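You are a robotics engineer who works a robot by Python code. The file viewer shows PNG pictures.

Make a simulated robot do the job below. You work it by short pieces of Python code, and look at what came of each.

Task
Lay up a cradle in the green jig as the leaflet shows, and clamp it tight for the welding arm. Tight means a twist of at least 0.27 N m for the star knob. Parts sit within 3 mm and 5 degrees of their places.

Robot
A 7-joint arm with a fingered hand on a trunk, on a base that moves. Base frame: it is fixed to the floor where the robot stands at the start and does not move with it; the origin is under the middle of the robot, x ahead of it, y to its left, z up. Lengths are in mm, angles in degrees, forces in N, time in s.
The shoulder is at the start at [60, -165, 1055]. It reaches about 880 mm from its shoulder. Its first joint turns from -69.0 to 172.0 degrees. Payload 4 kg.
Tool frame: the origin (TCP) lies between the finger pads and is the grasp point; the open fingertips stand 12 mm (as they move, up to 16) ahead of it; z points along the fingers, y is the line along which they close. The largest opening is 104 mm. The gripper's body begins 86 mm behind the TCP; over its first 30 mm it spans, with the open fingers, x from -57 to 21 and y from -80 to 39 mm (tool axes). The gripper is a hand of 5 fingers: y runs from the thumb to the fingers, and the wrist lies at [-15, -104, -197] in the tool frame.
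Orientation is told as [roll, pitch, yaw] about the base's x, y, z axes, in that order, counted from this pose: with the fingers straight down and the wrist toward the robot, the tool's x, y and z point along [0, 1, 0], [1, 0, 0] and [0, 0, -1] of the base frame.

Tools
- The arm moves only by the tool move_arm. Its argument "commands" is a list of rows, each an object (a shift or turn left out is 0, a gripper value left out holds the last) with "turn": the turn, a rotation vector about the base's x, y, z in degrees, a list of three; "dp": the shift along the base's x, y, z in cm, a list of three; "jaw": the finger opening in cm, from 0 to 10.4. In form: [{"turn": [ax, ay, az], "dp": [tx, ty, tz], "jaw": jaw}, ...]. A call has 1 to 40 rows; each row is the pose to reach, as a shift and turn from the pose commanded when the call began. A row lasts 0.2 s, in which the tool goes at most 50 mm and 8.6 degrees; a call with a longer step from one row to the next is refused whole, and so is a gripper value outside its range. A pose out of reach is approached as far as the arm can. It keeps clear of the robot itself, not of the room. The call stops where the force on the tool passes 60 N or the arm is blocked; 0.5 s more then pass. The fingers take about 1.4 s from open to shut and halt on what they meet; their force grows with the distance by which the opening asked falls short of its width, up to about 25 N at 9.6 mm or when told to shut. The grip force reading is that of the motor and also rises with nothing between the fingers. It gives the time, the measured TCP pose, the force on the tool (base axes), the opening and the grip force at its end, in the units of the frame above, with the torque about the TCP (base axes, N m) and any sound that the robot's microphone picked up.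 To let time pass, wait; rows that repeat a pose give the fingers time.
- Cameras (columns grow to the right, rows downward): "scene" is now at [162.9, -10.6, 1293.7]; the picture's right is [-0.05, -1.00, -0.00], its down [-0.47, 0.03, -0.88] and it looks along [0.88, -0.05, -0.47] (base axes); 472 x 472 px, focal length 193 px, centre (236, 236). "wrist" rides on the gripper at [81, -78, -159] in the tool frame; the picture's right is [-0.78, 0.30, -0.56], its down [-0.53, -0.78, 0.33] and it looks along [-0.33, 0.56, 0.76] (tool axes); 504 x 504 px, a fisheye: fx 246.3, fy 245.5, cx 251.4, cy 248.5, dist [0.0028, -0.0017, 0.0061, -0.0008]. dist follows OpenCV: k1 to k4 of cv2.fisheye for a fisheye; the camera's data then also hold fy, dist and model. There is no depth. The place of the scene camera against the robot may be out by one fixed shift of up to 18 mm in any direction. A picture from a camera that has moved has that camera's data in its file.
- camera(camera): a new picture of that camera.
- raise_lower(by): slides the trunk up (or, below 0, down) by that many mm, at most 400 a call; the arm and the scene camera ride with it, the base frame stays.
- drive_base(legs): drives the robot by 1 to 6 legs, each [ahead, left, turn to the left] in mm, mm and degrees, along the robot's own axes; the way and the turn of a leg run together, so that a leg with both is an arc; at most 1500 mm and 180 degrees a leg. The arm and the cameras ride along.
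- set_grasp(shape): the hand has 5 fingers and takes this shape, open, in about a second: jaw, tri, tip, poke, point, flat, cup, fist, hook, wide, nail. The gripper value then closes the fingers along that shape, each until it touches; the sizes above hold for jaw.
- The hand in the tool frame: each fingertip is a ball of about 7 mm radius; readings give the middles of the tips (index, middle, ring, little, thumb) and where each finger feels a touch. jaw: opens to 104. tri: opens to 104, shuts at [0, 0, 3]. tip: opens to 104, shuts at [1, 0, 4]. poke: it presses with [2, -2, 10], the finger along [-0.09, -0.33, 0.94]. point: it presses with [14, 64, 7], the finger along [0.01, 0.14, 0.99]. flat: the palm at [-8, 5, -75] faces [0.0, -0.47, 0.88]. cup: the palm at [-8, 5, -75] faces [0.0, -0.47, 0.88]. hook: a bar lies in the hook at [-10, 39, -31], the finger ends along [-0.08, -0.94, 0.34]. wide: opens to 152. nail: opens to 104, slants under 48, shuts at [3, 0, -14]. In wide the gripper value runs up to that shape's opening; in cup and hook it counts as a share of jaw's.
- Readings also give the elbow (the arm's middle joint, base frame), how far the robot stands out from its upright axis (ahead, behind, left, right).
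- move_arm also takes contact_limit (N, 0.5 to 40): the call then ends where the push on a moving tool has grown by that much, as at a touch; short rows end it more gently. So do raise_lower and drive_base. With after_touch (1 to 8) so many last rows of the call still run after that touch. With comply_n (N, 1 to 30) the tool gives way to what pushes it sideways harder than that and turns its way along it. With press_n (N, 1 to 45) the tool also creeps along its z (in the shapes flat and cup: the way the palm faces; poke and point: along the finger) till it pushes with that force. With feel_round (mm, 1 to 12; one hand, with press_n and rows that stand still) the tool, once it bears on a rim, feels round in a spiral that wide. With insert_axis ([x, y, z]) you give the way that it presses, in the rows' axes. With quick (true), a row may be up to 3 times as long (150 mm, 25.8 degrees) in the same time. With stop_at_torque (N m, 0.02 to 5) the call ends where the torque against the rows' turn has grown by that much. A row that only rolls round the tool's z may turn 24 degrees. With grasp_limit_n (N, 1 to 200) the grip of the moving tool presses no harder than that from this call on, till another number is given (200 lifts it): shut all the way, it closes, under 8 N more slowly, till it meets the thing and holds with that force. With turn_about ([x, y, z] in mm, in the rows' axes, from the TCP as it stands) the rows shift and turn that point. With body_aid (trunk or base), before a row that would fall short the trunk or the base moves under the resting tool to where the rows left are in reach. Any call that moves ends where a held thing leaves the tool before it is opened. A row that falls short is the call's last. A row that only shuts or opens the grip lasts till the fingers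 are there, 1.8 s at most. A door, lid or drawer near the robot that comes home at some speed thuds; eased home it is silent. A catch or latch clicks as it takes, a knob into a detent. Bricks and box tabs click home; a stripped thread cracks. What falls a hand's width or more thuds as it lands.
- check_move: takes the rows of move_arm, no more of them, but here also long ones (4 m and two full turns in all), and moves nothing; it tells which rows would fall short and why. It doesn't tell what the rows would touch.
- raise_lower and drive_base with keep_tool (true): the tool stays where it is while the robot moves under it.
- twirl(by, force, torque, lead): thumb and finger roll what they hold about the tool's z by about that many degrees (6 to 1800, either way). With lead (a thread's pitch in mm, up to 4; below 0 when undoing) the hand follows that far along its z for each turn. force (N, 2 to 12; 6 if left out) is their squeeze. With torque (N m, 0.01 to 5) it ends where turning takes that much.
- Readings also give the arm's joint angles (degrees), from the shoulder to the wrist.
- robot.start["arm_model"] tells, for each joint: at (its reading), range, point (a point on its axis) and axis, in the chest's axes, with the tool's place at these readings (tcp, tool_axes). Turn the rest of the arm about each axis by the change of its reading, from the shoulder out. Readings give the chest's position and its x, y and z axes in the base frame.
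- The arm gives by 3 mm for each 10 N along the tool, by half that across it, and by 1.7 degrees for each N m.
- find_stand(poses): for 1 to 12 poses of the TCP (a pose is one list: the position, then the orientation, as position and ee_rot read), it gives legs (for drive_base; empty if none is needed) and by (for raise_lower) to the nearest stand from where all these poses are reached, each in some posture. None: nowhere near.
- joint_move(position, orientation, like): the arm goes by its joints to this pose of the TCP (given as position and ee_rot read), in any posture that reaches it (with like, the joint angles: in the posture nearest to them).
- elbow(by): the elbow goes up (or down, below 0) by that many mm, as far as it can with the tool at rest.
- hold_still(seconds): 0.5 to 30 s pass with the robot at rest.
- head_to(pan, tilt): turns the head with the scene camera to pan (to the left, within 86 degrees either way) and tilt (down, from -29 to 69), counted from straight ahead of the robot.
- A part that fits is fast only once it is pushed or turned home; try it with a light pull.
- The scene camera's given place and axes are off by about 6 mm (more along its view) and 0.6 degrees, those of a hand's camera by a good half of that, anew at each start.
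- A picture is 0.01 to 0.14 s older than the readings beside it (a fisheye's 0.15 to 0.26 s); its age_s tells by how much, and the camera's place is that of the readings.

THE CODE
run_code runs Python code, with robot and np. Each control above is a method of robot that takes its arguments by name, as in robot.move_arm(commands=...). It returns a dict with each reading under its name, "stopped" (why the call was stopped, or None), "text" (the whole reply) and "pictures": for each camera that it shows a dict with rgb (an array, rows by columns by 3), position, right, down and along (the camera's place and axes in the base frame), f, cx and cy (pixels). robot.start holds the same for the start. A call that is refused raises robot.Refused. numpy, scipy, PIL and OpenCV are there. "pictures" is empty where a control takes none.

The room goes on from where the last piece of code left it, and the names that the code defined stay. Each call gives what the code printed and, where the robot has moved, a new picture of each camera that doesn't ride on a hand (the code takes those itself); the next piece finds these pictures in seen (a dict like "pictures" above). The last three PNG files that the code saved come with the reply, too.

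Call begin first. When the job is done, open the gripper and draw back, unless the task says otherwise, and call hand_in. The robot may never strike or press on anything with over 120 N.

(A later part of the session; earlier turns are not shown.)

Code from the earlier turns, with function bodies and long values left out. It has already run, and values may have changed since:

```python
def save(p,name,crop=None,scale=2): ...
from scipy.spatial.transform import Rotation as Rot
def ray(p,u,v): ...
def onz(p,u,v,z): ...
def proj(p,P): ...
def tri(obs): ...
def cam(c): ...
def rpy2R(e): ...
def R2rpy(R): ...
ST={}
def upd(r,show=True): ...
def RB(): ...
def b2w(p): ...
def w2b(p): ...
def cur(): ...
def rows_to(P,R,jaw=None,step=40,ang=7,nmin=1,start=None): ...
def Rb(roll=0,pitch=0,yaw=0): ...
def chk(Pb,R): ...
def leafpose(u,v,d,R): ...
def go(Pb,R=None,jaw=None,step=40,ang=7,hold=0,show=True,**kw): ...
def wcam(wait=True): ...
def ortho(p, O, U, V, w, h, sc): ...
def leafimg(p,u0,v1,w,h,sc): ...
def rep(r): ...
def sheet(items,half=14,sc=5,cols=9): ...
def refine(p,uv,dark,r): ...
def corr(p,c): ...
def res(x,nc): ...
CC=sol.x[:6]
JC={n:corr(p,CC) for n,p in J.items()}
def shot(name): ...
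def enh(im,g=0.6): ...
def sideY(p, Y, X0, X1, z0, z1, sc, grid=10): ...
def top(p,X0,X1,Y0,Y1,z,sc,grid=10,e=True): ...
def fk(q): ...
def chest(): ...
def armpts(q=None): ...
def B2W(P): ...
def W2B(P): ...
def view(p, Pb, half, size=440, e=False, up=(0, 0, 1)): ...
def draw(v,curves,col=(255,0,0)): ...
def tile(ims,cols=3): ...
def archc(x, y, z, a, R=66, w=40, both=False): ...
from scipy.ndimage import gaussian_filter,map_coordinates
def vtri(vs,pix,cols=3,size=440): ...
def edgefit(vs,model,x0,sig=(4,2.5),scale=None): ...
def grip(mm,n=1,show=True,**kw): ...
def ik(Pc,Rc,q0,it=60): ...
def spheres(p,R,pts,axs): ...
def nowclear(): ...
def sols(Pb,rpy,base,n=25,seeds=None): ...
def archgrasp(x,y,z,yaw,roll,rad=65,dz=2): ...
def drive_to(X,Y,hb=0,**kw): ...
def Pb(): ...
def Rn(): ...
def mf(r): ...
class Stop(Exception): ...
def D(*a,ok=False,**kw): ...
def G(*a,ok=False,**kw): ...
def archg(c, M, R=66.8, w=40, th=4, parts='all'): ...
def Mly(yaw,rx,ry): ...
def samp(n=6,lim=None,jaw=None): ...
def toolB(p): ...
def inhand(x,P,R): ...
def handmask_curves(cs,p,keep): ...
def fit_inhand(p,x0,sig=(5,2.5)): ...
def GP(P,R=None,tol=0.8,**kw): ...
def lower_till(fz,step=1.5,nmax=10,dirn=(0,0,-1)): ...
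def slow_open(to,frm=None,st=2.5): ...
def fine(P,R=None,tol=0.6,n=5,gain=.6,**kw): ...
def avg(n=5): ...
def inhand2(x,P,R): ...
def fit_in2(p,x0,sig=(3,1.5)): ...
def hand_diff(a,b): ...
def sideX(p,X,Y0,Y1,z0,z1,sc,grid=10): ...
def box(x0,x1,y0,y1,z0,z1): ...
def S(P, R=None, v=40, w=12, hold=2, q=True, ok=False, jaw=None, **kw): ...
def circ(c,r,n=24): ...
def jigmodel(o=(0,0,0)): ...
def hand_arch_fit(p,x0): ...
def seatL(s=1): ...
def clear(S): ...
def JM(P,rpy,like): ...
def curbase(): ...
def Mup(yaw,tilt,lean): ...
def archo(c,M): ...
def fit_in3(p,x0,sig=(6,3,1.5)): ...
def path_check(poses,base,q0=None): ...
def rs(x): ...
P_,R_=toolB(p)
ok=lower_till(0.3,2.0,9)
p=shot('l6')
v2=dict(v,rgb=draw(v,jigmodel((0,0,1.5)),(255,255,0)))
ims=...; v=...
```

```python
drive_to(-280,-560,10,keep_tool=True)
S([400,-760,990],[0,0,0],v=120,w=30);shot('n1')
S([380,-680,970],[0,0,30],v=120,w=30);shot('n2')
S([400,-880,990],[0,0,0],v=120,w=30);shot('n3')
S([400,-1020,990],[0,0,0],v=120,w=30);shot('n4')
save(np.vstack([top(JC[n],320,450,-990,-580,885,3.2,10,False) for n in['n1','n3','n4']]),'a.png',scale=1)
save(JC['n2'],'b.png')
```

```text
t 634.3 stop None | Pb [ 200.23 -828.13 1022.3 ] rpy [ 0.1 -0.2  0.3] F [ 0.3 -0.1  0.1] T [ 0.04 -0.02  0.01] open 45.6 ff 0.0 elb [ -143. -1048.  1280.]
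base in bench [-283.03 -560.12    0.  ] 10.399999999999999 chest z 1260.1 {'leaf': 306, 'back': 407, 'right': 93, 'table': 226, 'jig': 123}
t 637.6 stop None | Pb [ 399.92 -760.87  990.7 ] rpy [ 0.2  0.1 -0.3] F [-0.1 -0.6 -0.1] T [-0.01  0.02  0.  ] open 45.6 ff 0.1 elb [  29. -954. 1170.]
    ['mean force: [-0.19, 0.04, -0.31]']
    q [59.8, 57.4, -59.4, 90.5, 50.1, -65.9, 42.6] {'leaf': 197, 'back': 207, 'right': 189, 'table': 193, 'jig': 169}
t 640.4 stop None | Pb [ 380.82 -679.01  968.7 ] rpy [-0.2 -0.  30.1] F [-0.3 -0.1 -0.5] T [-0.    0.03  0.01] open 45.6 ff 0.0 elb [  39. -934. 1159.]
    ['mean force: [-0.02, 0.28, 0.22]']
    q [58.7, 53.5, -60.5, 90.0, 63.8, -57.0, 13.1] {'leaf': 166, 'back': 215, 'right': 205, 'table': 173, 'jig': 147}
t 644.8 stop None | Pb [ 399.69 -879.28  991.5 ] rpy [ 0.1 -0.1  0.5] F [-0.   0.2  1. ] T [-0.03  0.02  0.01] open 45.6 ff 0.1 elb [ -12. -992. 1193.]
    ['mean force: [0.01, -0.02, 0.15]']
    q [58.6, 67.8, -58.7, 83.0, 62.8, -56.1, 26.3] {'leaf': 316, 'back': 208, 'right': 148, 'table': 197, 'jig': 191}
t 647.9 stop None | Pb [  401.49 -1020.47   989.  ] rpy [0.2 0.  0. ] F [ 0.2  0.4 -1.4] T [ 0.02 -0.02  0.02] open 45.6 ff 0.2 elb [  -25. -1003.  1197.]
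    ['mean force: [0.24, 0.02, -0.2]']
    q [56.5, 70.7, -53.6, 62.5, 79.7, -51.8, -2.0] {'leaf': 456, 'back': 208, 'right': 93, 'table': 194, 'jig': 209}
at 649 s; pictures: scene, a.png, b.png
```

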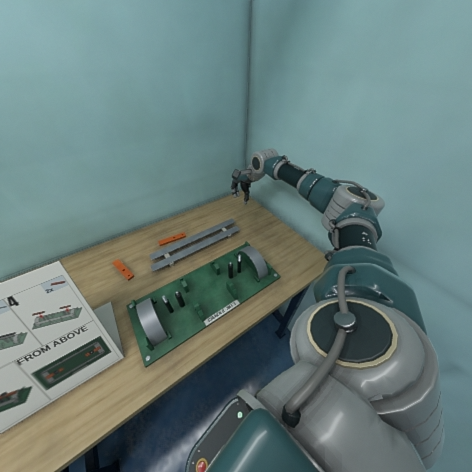

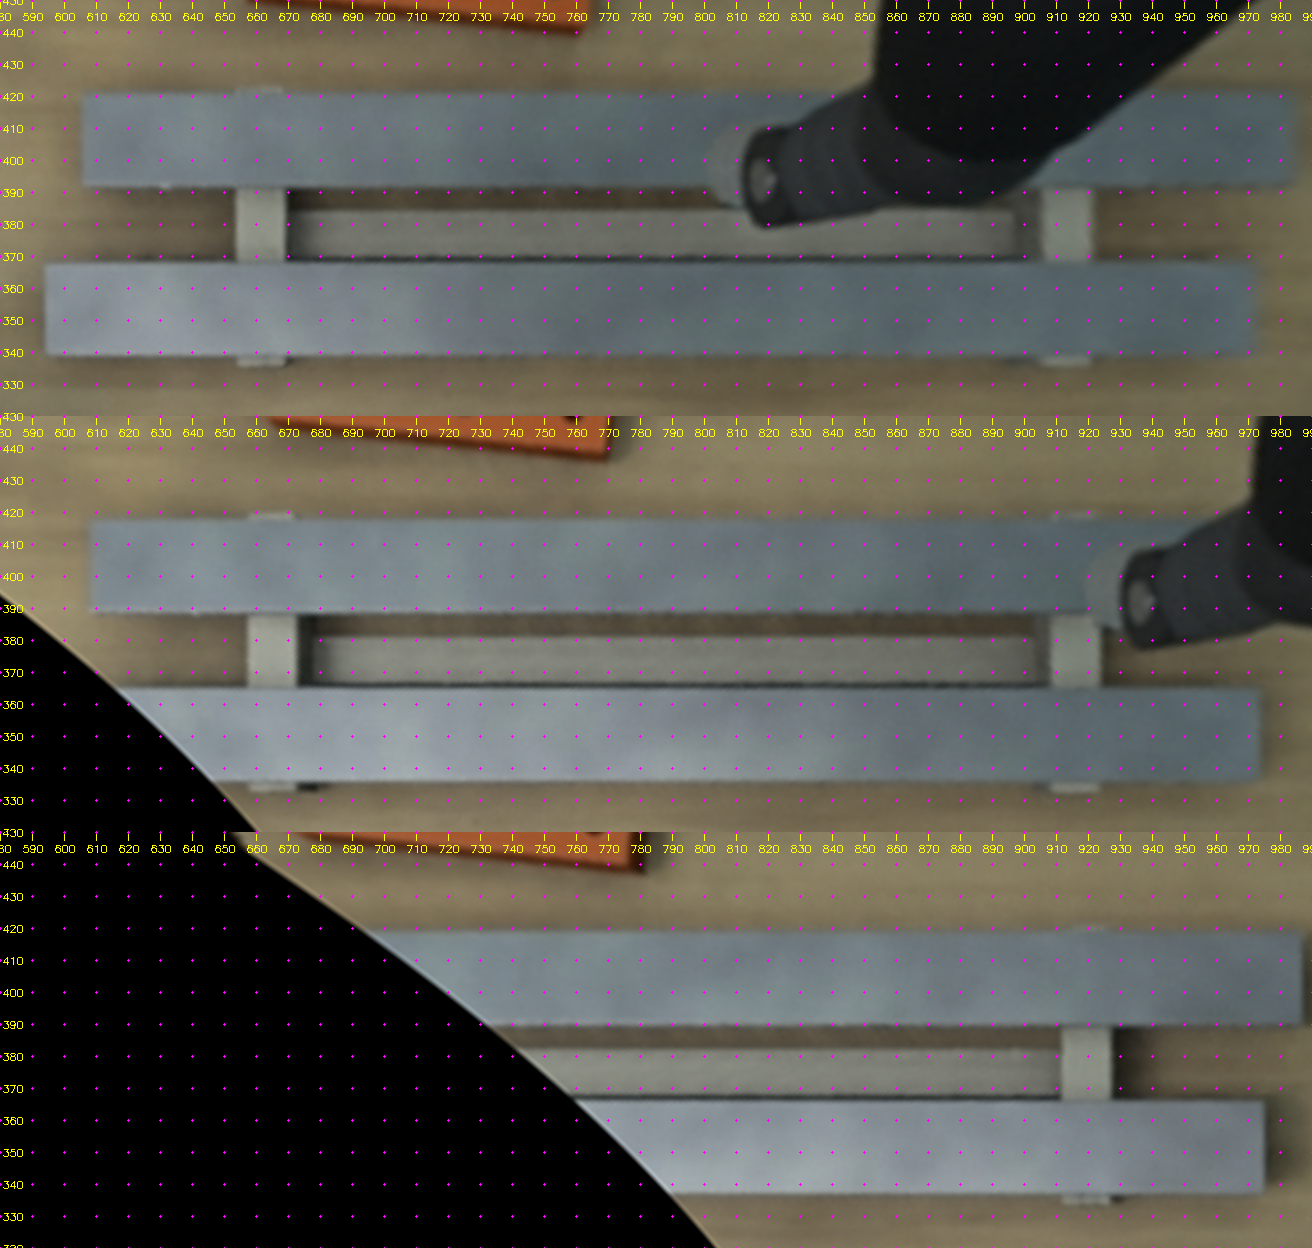

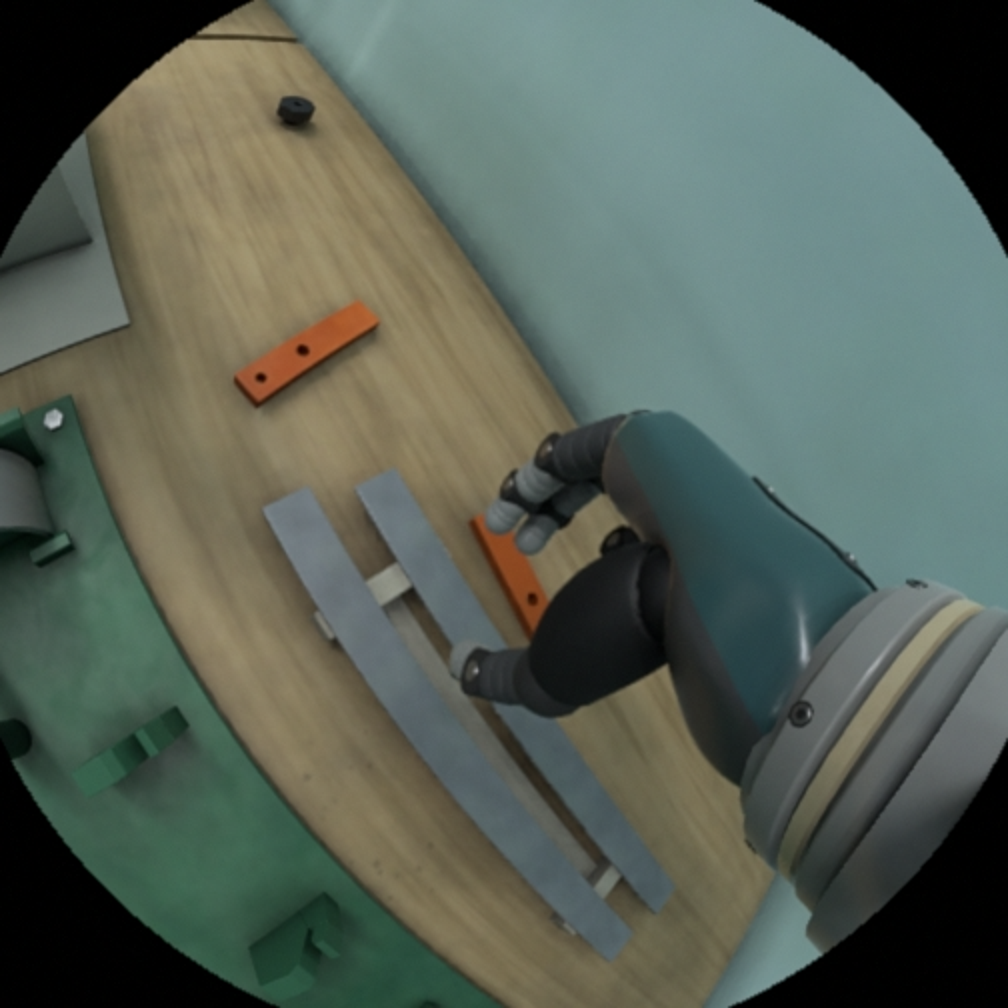

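```python
def rect(x,y,z,a,L,W):
    u=np.array([-np.sin(np.radians(a)),np.cos(np.radians(a)),0]);w=np.array([u[1],-u[0],0]);c=np.array([x,y,z])
    k=[c+u*L/2*s+w*W/2*t for s,t in[(1,1),(1,-1),(-1,-1),(-1,1)]]
    return k
def endfit(names,x,y,z,sgn,W=30):
    vs=[view(JC[n],[x+27,y-sgn*20,z],60,360) for n in names]
    def model(q):
        out=[]
        for xx,yy in[(q[0],q[1]),(q[2],q[3])]:
            a=np.array([xx-q[5]/2,yy,q[4]]);b=np.array([xx+q[5]/2,yy,q[4]]);d=np.array([0,-sgn*40,0])
            out+=[np.array([a,b]),np.array([a,a+d]),np.array([b,b+d])]
        return out
    q=edgefit(vs,model,[x,y,x+53,y-12,z,W],sig=(5,2.5));return q,[draw(v,model(q)) for v in vs]
qL,imsL=endfit(['n1','n2','f3','j2','j9','a1','b3','j3'],352,-595,883,1);print(qL)
qR,imsR=endfit(['n4','j3','j5','i2'],352,-974,883,-1);print(qR)
save(tile(imsL+imsR,4),'a.png',scale=1)
```

```text
[ 354.18 -591.34  408.23 -603.35  878.5    30.33]
[ 351.93 -975.87  405.31 -987.87  880.61   30.3 ]
at 649 s; pictures: a.png
```

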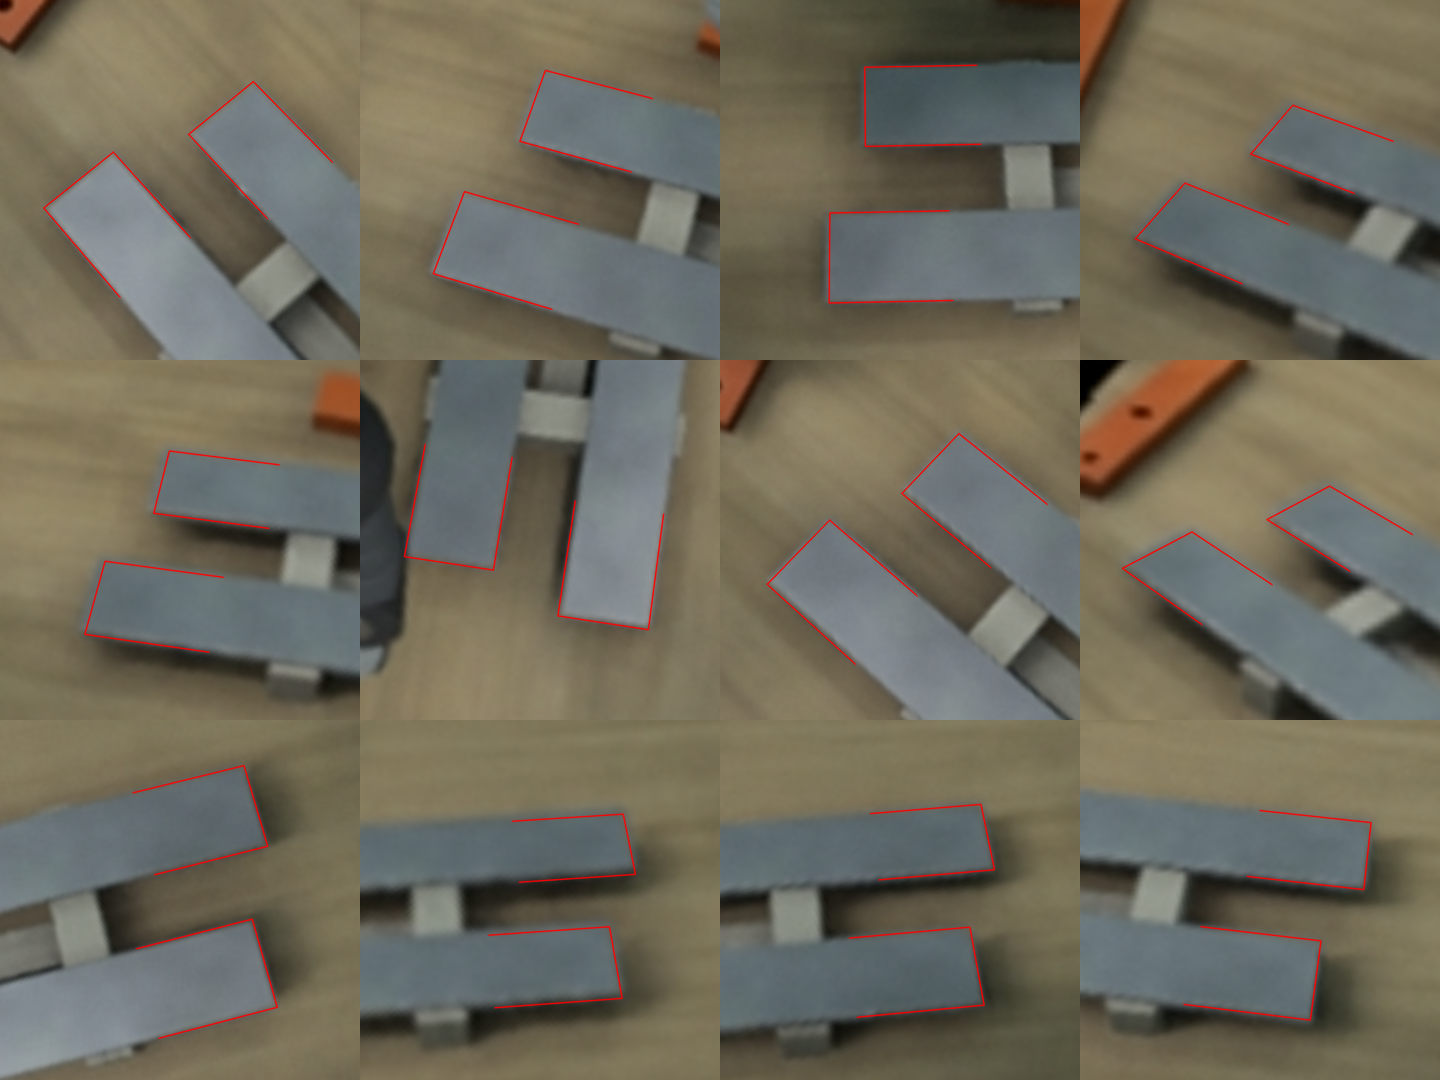

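```python
def touchz(x,y,z0,yaw=0,back=12):
    S([x,y,z0+back+10],[0,0,yaw],v=90,w=30,q=False,hold=0)
    S([x,y,z0+4],[0,0,yaw],v=30,q=False)
    Z=[];F=[]
    for i in range(12):
        r=D([0,0,-1.2],hold=4,show=False);f=mf(r)[2]
        if f>0.9: Z.append(Pb()[2]);F.append(f)
        if f>4: break
    print('touch',np.round(Z,1),np.round(F,1),'z0=',np.mean(np.array(Z)+0.3*np.array(F)).round(2),ST.get('touch'))
    D([0,0,25],n=2,hold=0,show=False)
grip(0,2,show=False)
touchz(353,-916,892)
touchz(305,-880,874)
touchz(407,-916,892)
```

```text
t 653.7 stop None | Pb [ 352.75 -914.81  914.5 ] rpy [-0.1 -0.3  0. ] F [-0.4  0.  -0.5] T [-0.01  0.   -0.03] open 0.2 ff 10.0 elb [  -54. -1016.  1192.]
t 655.2 stop None | Pb [ 353.51 -917.44  894.8 ] rpy [-0.5  0.1  0.1] F [ 0.2 -0.8 -0.5] T [-0.01 -0.01  0.01] open 0.2 ff 9.6 elb [  -52. -1009.  1184.]
    ['mean force: [0.12, -0.24, -0.44]']
touch [890.4 890.3 890.3] [1.3 3.7 5.3] z0= 891.36 [[3.9, 3.9, 8.2], None, None, None, None]
t 664.2 stop None | Pb [ 306.79 -879.74  893.6 ] rpy [ 0.  -0.3 -0.2] F [ 0.8 -0.8  0.4] T [ 0.01 -0.   -0.01] open 0.2 ff 9.3 elb [  -73. -1023.  1200.]
t 665.7 stop None | Pb [ 306.51 -881.01  879.2 ] rpy [0.1 0.1 0.2] F [-0.3  0.8 -0.3] T [-0.02 -0.    0.03] open 0.2 ff 9.6 elb [  -71. -1022.  1192.]
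    ['mean force: [0.22, 0.11, -0.02]']
touch [871.8 871.5 871.4] [1.  3.9 5.4] z0= 872.59 [[3.9, 3.9, 8.2], None, None, None, None]
t 679.0 stop None | Pb [ 408.42 -916.04  913.4 ] rpy [0.1 0.1 0.2] F [0.2 0.3 0. ] T [0.03 0.04 0.03] open 0.2 ff 9.9 elb [ -10. -987. 1172.]
t 680.4 stop None | Pb [ 406.67 -916.97  896.8 ] rpy [-0.1 -0.2 -0.3] F [-0.3  0.1  0.4] T [ 0.   -0.03  0.01] open 0.2 ff 9.7 elb [ -11. -982. 1163.]
    ['mean force: [-0.15, 0.12, -0.69]']
touch [890.6 890.5] [1.8 4.1] z0= 891.43 [[3.9, 3.9, 8.2], None, None, None, None]
at 688 s; pictures: scene
```

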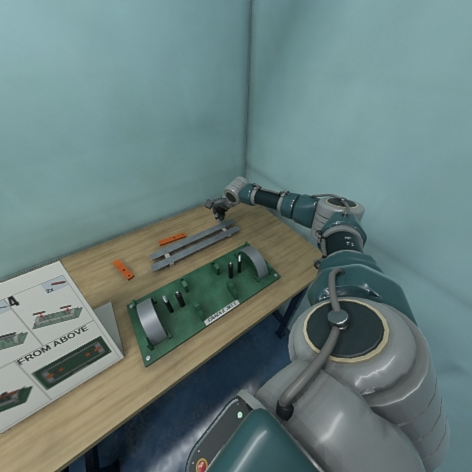

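```python
print(curbase())
poses=[([407,-796,920],(0,0,0)),([407,-796,881],(0,0,0)),([330,-750,930],(0,25,0)),([240,-719,950],(0,55,0)),([228,-719,910],(0,58,0)),([270,-719,940],(0,58,0))]
path_check(poses,curbase())
path_check(poses,(*curbase()[:3],1330))
S([407,-796,935],[0,0,0],v=90,jaw=42)
rep(upd(robot.raise_lower(by=60,keep_tool=True),False))
shot('o1')
S([407,-796,910],[0,0,0],v=40)
shot('o2')
def barc(x,y,z,a,tilt=0,L=384.5,W=30,th=4,full=False):
    Rm=Rot.from_euler('yz',[tilt,a],degrees=True).as_matrix();c=np.array([x,y,z])
    f=lambda s,t,h: c+Rm@np.array([t*W/2,s*L/2,h*th/2])
    out=[]
    for h in([1,-1] if full else [1]):
        k=[f(1,1,h),f(1,-1,h),f(-1,-1,h),f(-1,1,h),f(1,1,h)]
        out+=[np.linspace(k[i],k[i+1],20) for i in range(4)]
    return out
B1=(353,-783.6,878.8,-.35);B2=(406.8,-795.6,878.8,-.35)
ims=[]
for n in['o1','o2']:
    v=view(JC[n],[385,-770,880],110,650,up=(1,0,0));ims.append(draw(v,barc(*B1)+barc(*B2)))
save(np.hstack(ims),'a.png',scale=1)
```

```text
(np.float64(-283.0316406129889), np.float64(-560.1243258526806), 10.3, 1260.0)
[407, -796, 920] (0, 0, 0) True [ 55.  58. -62.  81.  51. -53.  38.] [  17. -952. 1156.] {'leaf': 238, 'back': 200, 'right': 190, 'table': 123, 'jig': 131}
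[407, -796, 881] (0, 0, 0) True [ 52.  56. -63.  77.  49. -49.  39.] [  18. -945. 1141.] {'leaf': 243, 'back': 200, 'right': 197, 'table': 84, 'jig': 101}
[330, -750, 930] (0, 25, 0) True [ 62.  53. -65.  81.  67. -79.  35.] [  44. -930. 1165.] {'leaf': 192, 'back': 229, 'right': 212, 'table': 138, 'jig': 130}
[240, -719, 950] (0, 55, 0) True [  64.   47.  -67.   75.   83. -103.   36.] [  68. -900. 1162.] {'leaf': 164, 'back': 211, 'right': 242, 'table': 137, 'jig': 112}
[228, -719, 910] (0, 58, 0) True [  61.   45.  -68.   72.   83. -101.   34.] [  65. -894. 1145.] {'leaf': 169, 'back': 213, 'right': 248, 'table': 93, 'jig': 75}
[270, -719, 940] (0, 58, 0) True [  67.   40.  -69.   60.   82. -105.   28.] [  90. -864. 1161.] {'leaf': 180, 'back': 173, 'right': 278, 'table': 123, 'jig': 123}
[407, -796, 920] (0, 0, 0) True [ 50.  54. -64.  74.  47. -45.  39.] [  19. -937. 1199.] {'leaf': 238, 'back': 200, 'right': 205, 'table': 123, 'jig': 144}
[407, -796, 881] (0, 0, 0) True [ 48.  51. -65.  69.  46. -40.  39.] [  22. -925. 1183.] {'leaf': 243, 'back': 200, 'right': 217, 'table': 84, 'jig': 114}
[330, -750, 930] (0, 25, 0) True [ 57.  50. -68.  75.  65. -71.  34.] [  44. -919. 1211.] {'leaf': 192, 'back': 229, 'right': 223, 'table': 138, 'jig': 130}
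[240, -719, 950] (0, 55, 0) True [ 60.  44. -70.  69.  81. -96.  32.] [  67. -888. 1208.] {'leaf': 164, 'back': 212, 'right': 254, 'table': 137, 'jig': 112}
[228, -719, 910] (0, 58, 0) True [ 57.  41. -71.  63.  81. -94.  30.] [  66. -876. 1191.] {'leaf': 169, 'back': 215, 'right': 266, 'table': 93, 'jig': 75}
[270, -719, 940] (0, 58, 0) True [ 63.  36. -71.  52.  80. -97.  24.] [  90. -845. 1206.] {'leaf': 180, 'back': 175, 'right': 297, 'table': 123, 'jig': 123}
t 690.5 stop None | Pb [ 407.91 -794.58  933.9 ] rpy [-0.  -0.2  0. ] F [-0.7  0.1 -0.7] T [-0.   -0.01  0.05] open 39.4 ff 0.1 elb [  21. -963. 1160.]
    ['mean force: [-0.14, -0.09, -0.22]']
    q [55.6, 58.5, -61.6, 84.5, 50.1, -55.9, 39.6] {'leaf': 232, 'back': 201, 'right': 182, 'table': 140, 'jig': 142}
t 692.2 stop None | Pb [ 407.04 -796.41  934.1 ] rpy [-0.  -0.2  0. ] F [-0.4 -0.4  0. ] T [ 0.01 -0.04  0.01] open 39.4 ff 0.0 elb [  17. -948. 1197.]
t 694.2 stop None | Pb [ 408.2  -796.03  909.7 ] rpy [-0.  -0.2  0. ] F [ 0.   0.1 -0.2] T [-0.03  0.01 -0.02] open 39.4 ff 0.1 elb [  19. -945. 1190.]
    ['mean force: [-0.06, 0.63, 0.02]']
    q [48.9, 53.9, -63.3, 76.4, 44.9, -46.2, 41.1] {'leaf': 236, 'back': 200, 'right': 199, 'table': 113, 'jig': 134}
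at 695 s; pictures: scene, a.png
```

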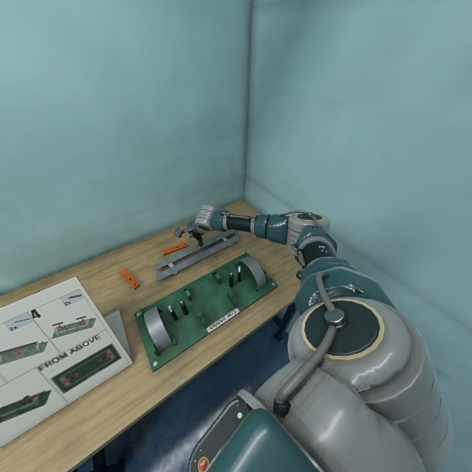

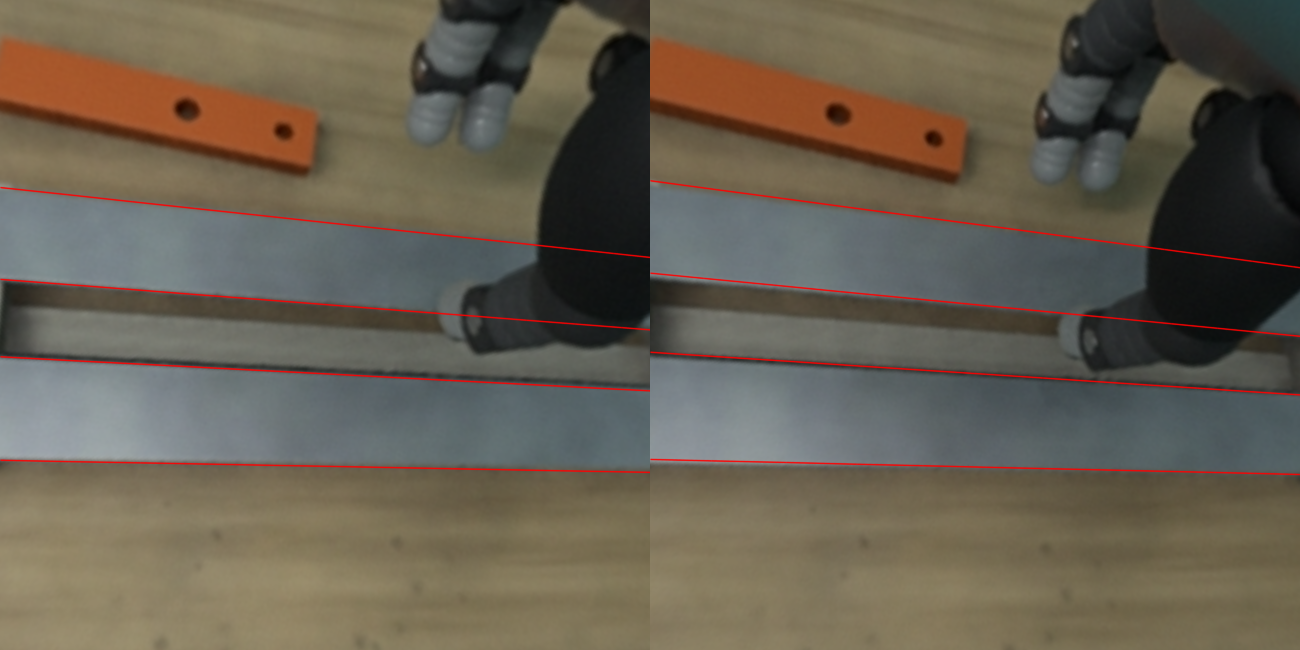

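```python
Pg=np.array([406.4,-795.6,881.4])
S(Pg+[0,0,1],[0,0,-.35],v=25,contact_limit=4,q=False)
grip(36,2,show=False)
fine(Pg,[0,0,-.35],tol=.6,n=6)
grip(0,2,grasp_limit_n=10)
avg(3);shot('p0')
r=D([0,0,6],n=3,hold=4);print(mf(r),RB().T@np.array(r['ft_torque']));avg(3);shot('p1')
for i in range(2):
    r=upd(robot.hold_still(seconds=7),False);print(mf(r));avg(3);shot('p%d'%(i+2))
def bar_in(x,P,R,full=False):
    Rm=R@Rot.from_rotvec(x[3:6],degrees=True).as_matrix();c=P+R@np.array(x[:3])
    f=lambda s,t,h: c+Rm@np.array([s,t*15,-h*2])
    return f,c,Rm
def bar_model(x,P,R):
    f,c,Rm=bar_in(x,P,R)
    return [np.linspace(f(20,1,1),f(192.2,1,1),30),np.linspace(f(20,-1,1),f(192.2,-1,1),30),np.linspace(f(192.2,1,1),f(192.2,-1,1),10)]
def bar_view(p,x):
    P,R=toolB(p);f,c,Rm=bar_in(x,P,R);return view(p,f(90,0,0),125,700,up=Rm[:,1])
ims=[]
for n in['p0','p1','p2','p3']:
    P_,R_=toolB(JC[n]);x=[0,0,2.6,0,0,0];v=bar_view(JC[n],x);ims.append(draw(v,bar_model(x,P_,R_))[200:500])
save(np.vstack(ims),'a.png',scale=1.2)
```

```text
t 697.2 stop None | Pb [ 405.53 -795.53  883.2 ] rpy [0.3 0.4 0.1] F [ 0.6 -0.4  0.3] T [ 0.01 -0.   -0.03] open 39.2 ff 0.1 elb [  19. -934. 1177.]
    ['mean force: [0.24, 0.26, 0.06]', 'touch: [-, -, -, -, [1.6, -37.4, 5.1]]']
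fine 1 [ 406.36 -795.89  881.2 ] [-0.3  0.3 -0.4]
t 700.6 stop None | Pb [ 406.68 -795.88  881.1 ] rpy [-0.3  0.3 -0.4] F [ 1.   0.3 -0.3] T [-0.01 -0.03  0.02] open 25.7 ff 9.4 elb [  19. -933. 1174.]
    ['mean force: [0.61, 0.3, 0.14]', 'touch: [[7.6, 14.9, 3.5], [-9.2, 15.0, 3.9], -, -, [0.2, -14.5, 3.6]]']
   tips [[8.8, 20.2, 3.9], [-9.3, 20.0, 3.3], [-25.5, -6.3, -61.8], [-36.1, -6.9, -67.8], [-0.1, -19.6, 3.1]]
701.7 op 25.7 touch [[8.2, 15.0, 4.0], [-9.0, 15.3, 4.2], [0.3, -14.9, 2.8]] tips [[8.8, 20.2, 3.9], [-9.3, 20.0, 3.3], [-0.1, -19.6, 3.1]]
t 703.8 stop None | Pb [ 405.83 -794.89  884.8 ] rpy [-0.4  0.3 -0.4] F [ 1.4  0.  -3. ] T [ 0.   -0.02  0.02] open 25.6 ff 9.8 elb [  22. -937. 1174.]
    ['mean force: [0.08, -0.33, -3.11]', 'touch: [[7.7, 14.7, 4.9], [-8.3, 14.8, 3.9], -, -, [0.3, -14.6, 2.7]]']
[-0.02 -0.34 -3.11] [ 0.   -0.02  0.02]
704.7 op 25.6 touch [[8.0, 15.2, 3.6], [-9.0, 15.1, 4.0], [0.4, -14.9, 2.9]] tips [[8.8, 20.2, 3.9], [-9.3, 20.0, 3.3], [-0.1, -19.6, 3.1]]
[-0.05 -0.09 -3.01]
713.3 op 23.2 touch [[9.3, 15.2, 4.3], [-8.8, 14.9, 3.8], [-0.2, -15.0, 3.2]] tips [[8.5, 20.0, 4.4], [-9.3, 20.0, 3.3], [0.2, -21.4, 2.9]]
[-0.07  0.   -3.12]
721.9 op 23.2 touch [[7.9, 15.2, 3.6], [-7.9, 15.0, 4.3], [-0.3, -15.4, 2.7]] tips [[7.8, 19.6, 3.7], [-8.1, 20.3, 4.2], [-0.1, -21.1, 3.1]]
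at 723 s; pictures: scene, a.png
```

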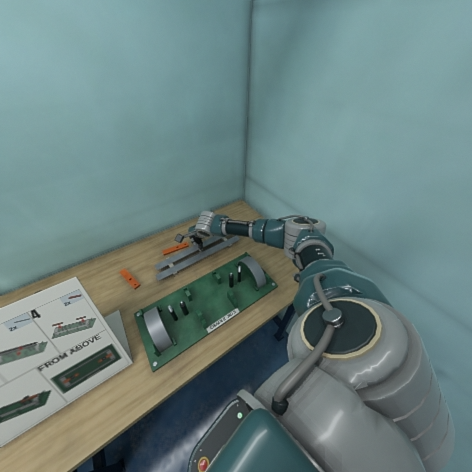

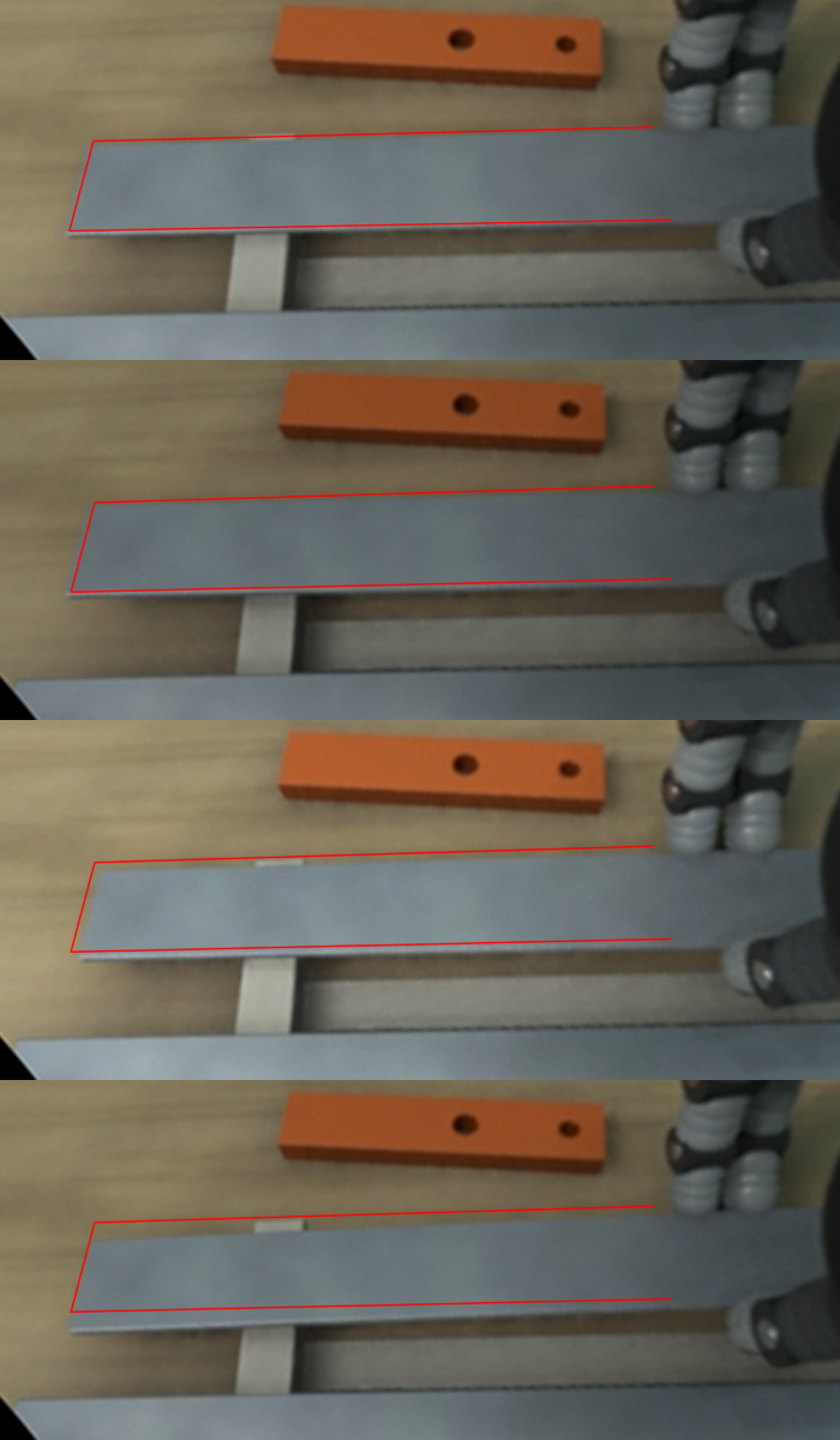

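```python
def snap():
    p=dict(cam('wrist'));p['tcp']=cur();return corr(p,CC)
def bar_track(p):
    # rectify onto the nominal top face, in the tool frame; returns the edges' offsets near the fingers and near the end, and the end's place
    P,R=toolB(p);sc=4
    O_=P+R@np.array([210,30,0.6]);im=ortho(p,O_,-R[:,0],-R[:,1],195,60,sc).astype(float)
    g=gaussian_filter(im[...,2]-im[...,0],2)
    def edge(prof,lo,hi,sg):
        d=np.gradient(prof)*sg;i=lo+np.argmax(d[lo:hi]);w=np.clip(d[i-6:i+7]-d[i]*.4,0,None);return (np.arange(i-6,i+7)@w/w.sum()+.5)/sc
    out=[]
    for x in(35,100,175):
        c=int((210-x)*sc);prof=g[:,c-30:c+30].mean(1)
        out+=[30-edge(prof,15,110,1)-15,30-edge(prof,140,230,-1)+15]
    out.append(210-edge(g[100:140].mean(0),20,130,1)-192.2)
    return np.array(out)
for n in['p0','p1','p2','p3']: print(n,bar_track(JC[n]))
def series(n,dt=0.4,**kw):
    for i in range(n):
        r=upd(robot.move_arm(commands=[{'dp':[0,0,0]}]*max(1,round(dt/.2)),**(kw if i==0 else {})),False)
        if r['stopped']: raise Stop(r['stopped'])
        print(r['time_s'],r['opening'],r['finger_force'],mf(r)[2].round(1),bar_track(snap()).round(1))
series(8)
print('7 N');series(10,grasp_limit_n=7)
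```

```text
p0 [-0.69 -1.46 -0.87 -1.75 -1.07 -1.87  1.12]
p1 [-1.64 -2.54 -1.23 -2.27 -0.81 -1.83  1.43]
p2 [-2.33 -3.05 -2.55 -3.02 -2.81 -2.84 -2.47]
p3 [-3.   -3.68 -4.38 -5.05 -5.91 -6.59 -0.31]
723.1 23.1 10.5 -3.0 [-2.6 -3.3 -3.1 -3.9 -3.6 -4.3  0.3]
723.6 23.1 9.4 -3.7 [-2.9 -3.4 -3.7 -4.4 -4.8 -5.3 -0.8]
724.1 23.1 10.2 -3.2 [-2.7 -3.4 -3.4 -4.1 -4.3 -4.9 -0.2]
724.6 23.1 10.0 -3.0 [-2.7 -3.3 -3.4 -4.1 -4.1 -4.8 -0.1]
725.1 23.1 9.6 -3.2 [-2.8 -3.4 -3.6 -4.2 -4.5 -5.  -0.5]
725.6 23.1 9.5 -2.6 [-2.7 -3.4 -3.4 -4.1 -4.2 -4.8 -0.1]
726.1 23.2 10.6 -2.8 [-2.8 -3.4 -3.5 -4.2 -4.4 -4.9 -0.3]
726.6 24.5 9.8 -3.5 [-1.1 -1.8  1.6  1.2  4.6  4.7 -2.1]
7 N
727.4 24.9 7.5 -2.9 [-3.5 -4.1 -5.  -5.6 -6.8 -7.1 -1.7]
728.2 22.1 7.8 1.1 [-5.7 -7.  -6.8 -8.1 -8.1 -9.3 -1.7]
728.7 21.6 6.8 2.7 [-5.9 -7.1 -7.  -8.2 -8.3 -9.5 -1.6]
729.2 21.6 6.8 2.8 [-5.9 -7.  -7.  -8.3 -8.3 -9.5 -1.6]
729.7 21.6 7.0 2.1 [-5.9 -7.1 -7.  -8.2 -8.3 -9.5 -1.6]
730.2 21.6 7.4 2.9 [-5.9 -7.  -7.  -8.2 -8.3 -9.5 -1.6]
730.7 21.6 6.8 2.2 [-5.8 -6.9 -6.9 -8.2 -8.2 -9.4 -1.6]
731.2 21.6 7.3 2.4 [-5.8 -7.  -6.9 -8.2 -8.2 -9.4 -1.6]
731.7 21.6 6.9 2.5 [-5.8 -6.9 -6.9 -8.2 -8.3 -9.4 -1.6]
732.2 21.6 7.6 2.1 [-5.8 -6.9 -6.9 -8.2 -8.3 -9.5 -1.6]
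at 732 s; pictures: scene
```

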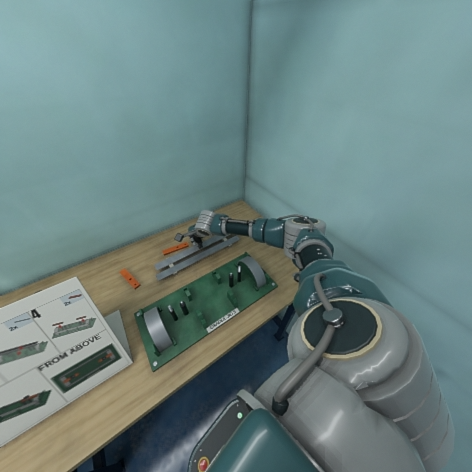

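```python
slow_open(38)
S([407,-796,915],[0,0,0],v=50);shot('q1')
S([400,-960,960],[0,0,0],v=100);shot('q2')
S([400,-740,950],[0,0,0],v=100);shot('q3')
def barfit(names,B,z=878.8):
    vs=[]
    for n in names:
        p=JC[n];Pc=W2B(p['position'])
        for yy in(B[1]+170,B[1]+50,B[1]-60,B[1]-170):
            if Pc[1]-75<yy<Pc[1]+130: vs.append((view(p,[B[0],yy,880],55,330,up=(1,0,0)),yy))
    def cost_model(yy):
        def m(x):
            cs=barc(x[0],x[1],z,x[2]);return [c[np.abs(c[:,1]-yy)<48] for c in cs if (np.abs(c[:,1]-yy)<48).sum()>2]
        return m
    pts=[]
    for v,yy in vs:
        def m(x,yy=yy):
            y0=max(yy-40,B[1]-188);y1=min(yy+40,B[1]+188)
            return [np.array([[x[0]+s*15,y0,z+2],[x[0]+s*15,y1,z+2]]) for s in(-1,1)]
        xx=edgefit([v],lambda x:m(x),[B[0]-(yy-B[1])*np.tan(np.radians(B[3]))],sig=(6,2))[0];pts.append((yy,xx))
    ends=[]
    for v,yy in vs:
        if abs(yy-B[1])>150:
            s=np.sign(yy-B[1]);x_=dict(pts)[yy]
            ends.append(edgefit([v],lambda x:[np.array([[x_-11,x[0],z+2],[x_+11,x[0],z+2]])],[B[1]+s*192.2],sig=(8,2))[0]-s*192.2)
    pts=np.array(pts);k=np.polyfit(pts[:,0]-np.mean(ends),pts[:,1],1)
    Bn=(k[1],np.mean(ends),z,-np.degrees(np.arctan(k[0])));print(pts.round(1).tolist(),np.round(ends,1),np.round(Bn,2))
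    return Bn,[draw(v,barc(*Bn)) for v,yy in vs]
B2,ims=barfit(['q1','q2','q3'],B2);save(tile(ims,4),'a.png',scale=1)
```

```text
t 734.5 stop None | Pb [ 404.32 -795.37  887.  ] rpy [-0.5  0.3 -0.4] F [-0.5  0.4  0.1] T [-0.04  0.    0.01] open 38.4 ff 0.1 elb [  20. -937. 1176.]
    ['mean force: [0.26, 0.05, 1.23]']
t 736.0 stop None | Pb [ 408.46 -794.85  915.2 ] rpy [ 0.4  0.  -0.1] F [-0.1  0.8  0.7] T [0.   0.   0.04] open 38.8 ff 0.0 elb [  19. -943. 1184.]
    ['mean force: [-0.3, -0.1, 0.64]']
    q [48.9, 53.9, -62.1, 76.7, 45.5, -47.2, 40.6] {'leaf': 235, 'back': 199, 'right': 200, 'table': 119, 'jig': 138}
t 739.9 stop None | Pb [ 401.07 -960.95  959.8 ] rpy [ 0.1 -0.3 -0.1] F [-0.   1.3  0.2] T [-0.   -0.01 -0.02] open 38.8 ff 0.0 elb [ -19. -993. 1232.]
    ['mean force: [-0.11, -0.16, 0.03]']
    q [49.8, 66.8, -59.2, 67.2, 71.8, -40.9, 11.2] {'leaf': 395, 'back': 208, 'right': 148, 'table': 165, 'jig': 168}
t 744.6 stop None | Pb [ 400.08 -739.48  951.5 ] rpy [-0.3  0.  -0.1] F [-0.4 -0.1  0.4] T [0.01 0.01 0.01] open 38.8 ff 0.1 elb [  32. -930. 1190.]
    ['mean force: [-0.24, 0.16, -0.05]']
    q [52.7, 52.3, -63.2, 85.2, 41.4, -56.9, 48.1] {'leaf': 176, 'back': 208, 'right': 207, 'table': 156, 'jig': 158}
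[[-625.6, 408.0], [-745.6, 402.4], [-855.6, 403.9], [-625.6, 408.9]] [-795.4 -794.1] [ 403.94 -794.72  878.8    -1.32]
at 745 s; pictures: scene, a.png
```

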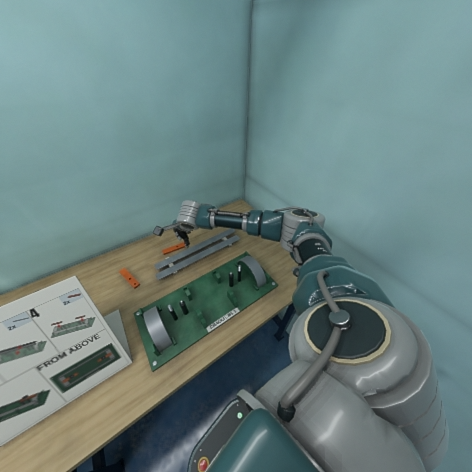

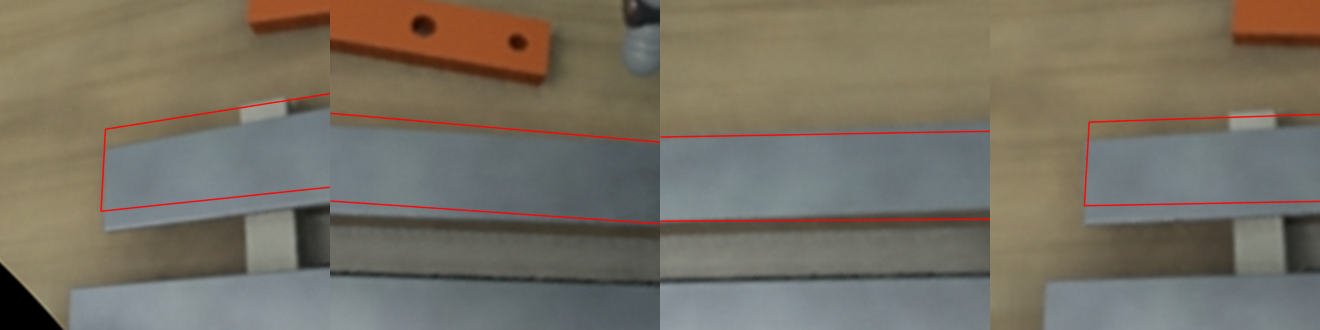

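```python
def barloc(names,B,z=880.7):
    pts=[];ends=[]
    for n in names:
        p=JC[n];Pc=W2B(p['position']);sc=4
        for yy in np.arange(B[1]-175,B[1]+176,25):
            if not(Pc[1]-60<yy<Pc[1]+150) or min(abs(yy+662),abs(yy+916))<20: continue
            im=ortho(p,[B[0]+35,yy+6,z],[0,-1,0],[-1,0,0],12,70,sc).astype(float)
            g=gaussian_filter((im[...,2]-im[...,0]).mean(1),2);d=np.gradient(g)
            s=d[:-120]-d[120:];i=np.argmax(s[15:-15])+15
            j=i-8+np.argmax(d[i-8:i+8])
            pts.append((yy,B[0]+35-(j+.5)/sc-15))
    pts=np.array(pts);k=np.polyfit(pts[:,0]-B[1],pts[:,1],1)
    for n in names:
        p=JC[n];Pc=W2B(p['position'])
        for s in(-1,1):
            yy=B[1]+s*192.2
            if Pc[1]-90<yy<Pc[1]+140:
                xx=np.polyval(k,yy-B[1]);im=ortho(p,[xx+8,yy+25,z],[0,-1,0],[-1,0,0],50,16,4).astype(float)
                d=np.gradient(gaussian_filter((im[...,2]-im[...,0]).mean(0),2))*s;j=np.argmax(d[8:-8])+8;ends.append(yy+25-(j+.5)/4-s*192.2)
    Bn=(np.polyval(k,np.mean(ends)-B[1]),np.mean(ends),878.8,-np.degrees(np.arctan(k[0])))
    print('res',(pts[:,1]-np.polyval(k,pts[:,0]-B[1])).round(1),np.round(ends,1),np.round(Bn,2));return Bn
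B2=barloc(['q1','q2','q3'],(404,-795,878.8,0))
B1=barloc(['q1','q2','q3'],B1)
save(np.vstack([top(JC[n],320,450,-990,-580,880.7,3.2,10,False) for n in['q1','q2']]),'a.png',scale=1)
```

```text
res [-0.2 -0.2 -0.2 -0.2 -0.4  0.   0.   0.   0.   0.   0.   0.1  0.6  0.3] [-795.1 -794.1] [ 403.58 -794.62  878.8     0.59]
res [-0.6 -0.3 -0.1 -0.3 -0.3 -0.6 -0.1  0.2 -0.1 -0.1 -0.1  0.2  0.4  0.4  0.7  0.4  0.2] [-783.7 -782.2] [ 353.7  -782.98  878.8    -0.  ]
at 745 s; pictures: a.png
```

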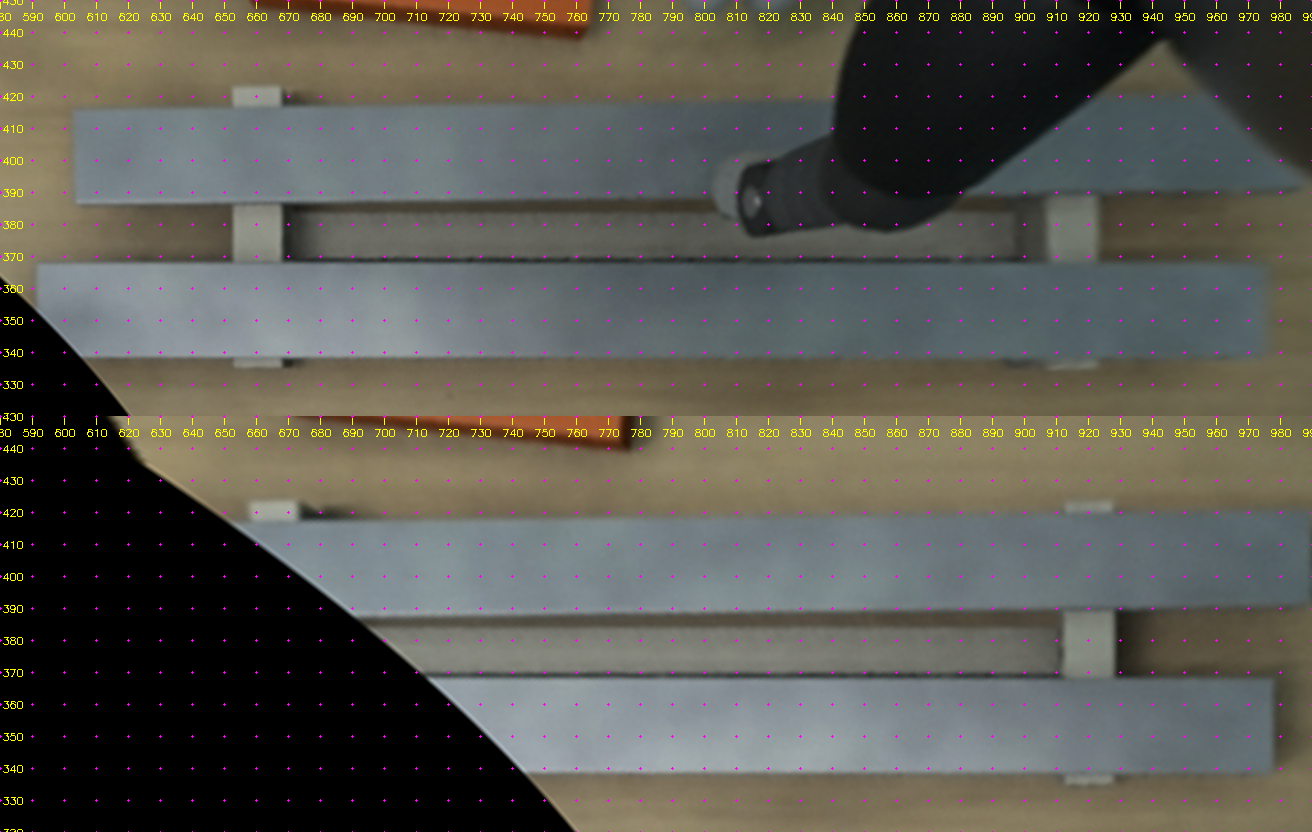

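```python
Pg=np.array([B2[0]+0.8,B2[1]-0.5,880.0])
S([Pg[0],Pg[1],900],[0,0,B2[3]],v=70,jaw=36,q=False)
S(Pg+[0,0,.5],[0,0,B2[3]],v=25,contact_limit=4,q=False)
fine(Pg,[0,0,B2[3]],tol=.6,n=6)
grip(30,1,grasp_limit_n=200)
grip(25.5,2)
avg(2);print(bar_track(snap()).round(1))
r=D([3,0,8],n=3,hold=1)
series(14,0.4)
avg(2)
```

```text
t 747.5 stop None | Pb [ 402.51 -794.81  899.3 ] rpy [-0.1  0.1  1. ] F [0.4 0.3 0.5] T [0.02 0.   0.  ] open 34.3 ff 0.0 elb [  18. -945. 1184.]
    ['mean force: [-0.31, 0.3, -0.37]']
t 749.3 stop None | Pb [ 405.68 -796.41  880.  ] rpy [0.4 0.  0.3] F [ 0.6  0.3 -0.8] T [0.   0.04 0.02] open 34.3 ff 0.1 elb [  22. -934. 1174.]
    ['mean force: [-0.02, -0.26, -0.1]']
fine 1 [ 404.6  -795.14  880.5 ] [0.1 0.3 0.4]
t 751.1 stop None | Pb [ 404.45 -795.3   880.3 ] rpy [0.1 0.3 0.4] F [-0.4  0.5  0.7] T [ 0.02  0.02 -0.01] open 31.5 ff 0.2 elb [  19. -937. 1174.]
    ['mean force: [-0.62, 0.0, 0.31]']
   tips [[8.8, 22.1, 4.3], [-9.5, 21.9, 4.1], [-25.0, -7.0, -55.0], [-36.0, -7.5, -60.9], [-0.2, -24.0, 2.6]]
t 752.4 stop None | Pb [ 404.41 -795.08  880.1 ] rpy [0.  0.3 0.5] F [-0.6  0.6  0. ] T [-0.    0.02  0.04] open 28.4 ff 8.5 elb [  19. -937. 1174.]
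    ['mean force: [-0.06, -0.22, -0.02]', 'touch: [[8.2, 15.3, 2.7], [-9.6, 15.2, 3.3], -, -, [0.2, -14.9, 2.0]]']
   tips [[7.3, 20.0, 2.8], [-9.2, 19.9, 3.2], [-25.3, -6.4, -62.0], [-35.8, -7.9, -68.1], [0.2, -20.7, 1.8]]
753.8 op 27.2 touch [[8.0, 15.0, 3.8], [-9.4, 15.2, 3.4], [0.2, -15.0, 3.2]] tips [[7.5, 19.5, 3.7], [-9.0, 19.3, 4.1], [0.6, -21.1, 3.0]]
[-1.3 -2.3 -1.8 -2.8 -2.4 -3.2  0.9]
t 755.6 stop stopped in row 4: the held thing left the tool; the commanded pose is now the measured one | Pb [ 409.1  -796.51  890.4 ] rpy [-0.1  0.4  0.3] F [ 0.3 -0.6  0.3] T [-0.02  0.02 -0.03] open 24.5 ff 0.2 elb [  25. -935. 1180.]
    ['stopped in row 4: the held thing left the tool; the commanded pose is now the measured one']
Traceback (most recent call last):
  File "code101", line 9, in <module>
    r=D([3,0,8],n=3,hold=1)
  File "code29", line 6, in D
    if r['stopped'] and not ok: raise Stop(r['stopped'])
                                ^^^^^^^^^^^^^^^^^^^^^^^^
Stop: stopped in row 4: the held thing left the tool; the commanded pose is now the measured one
at 756 s; pictures: scene
```

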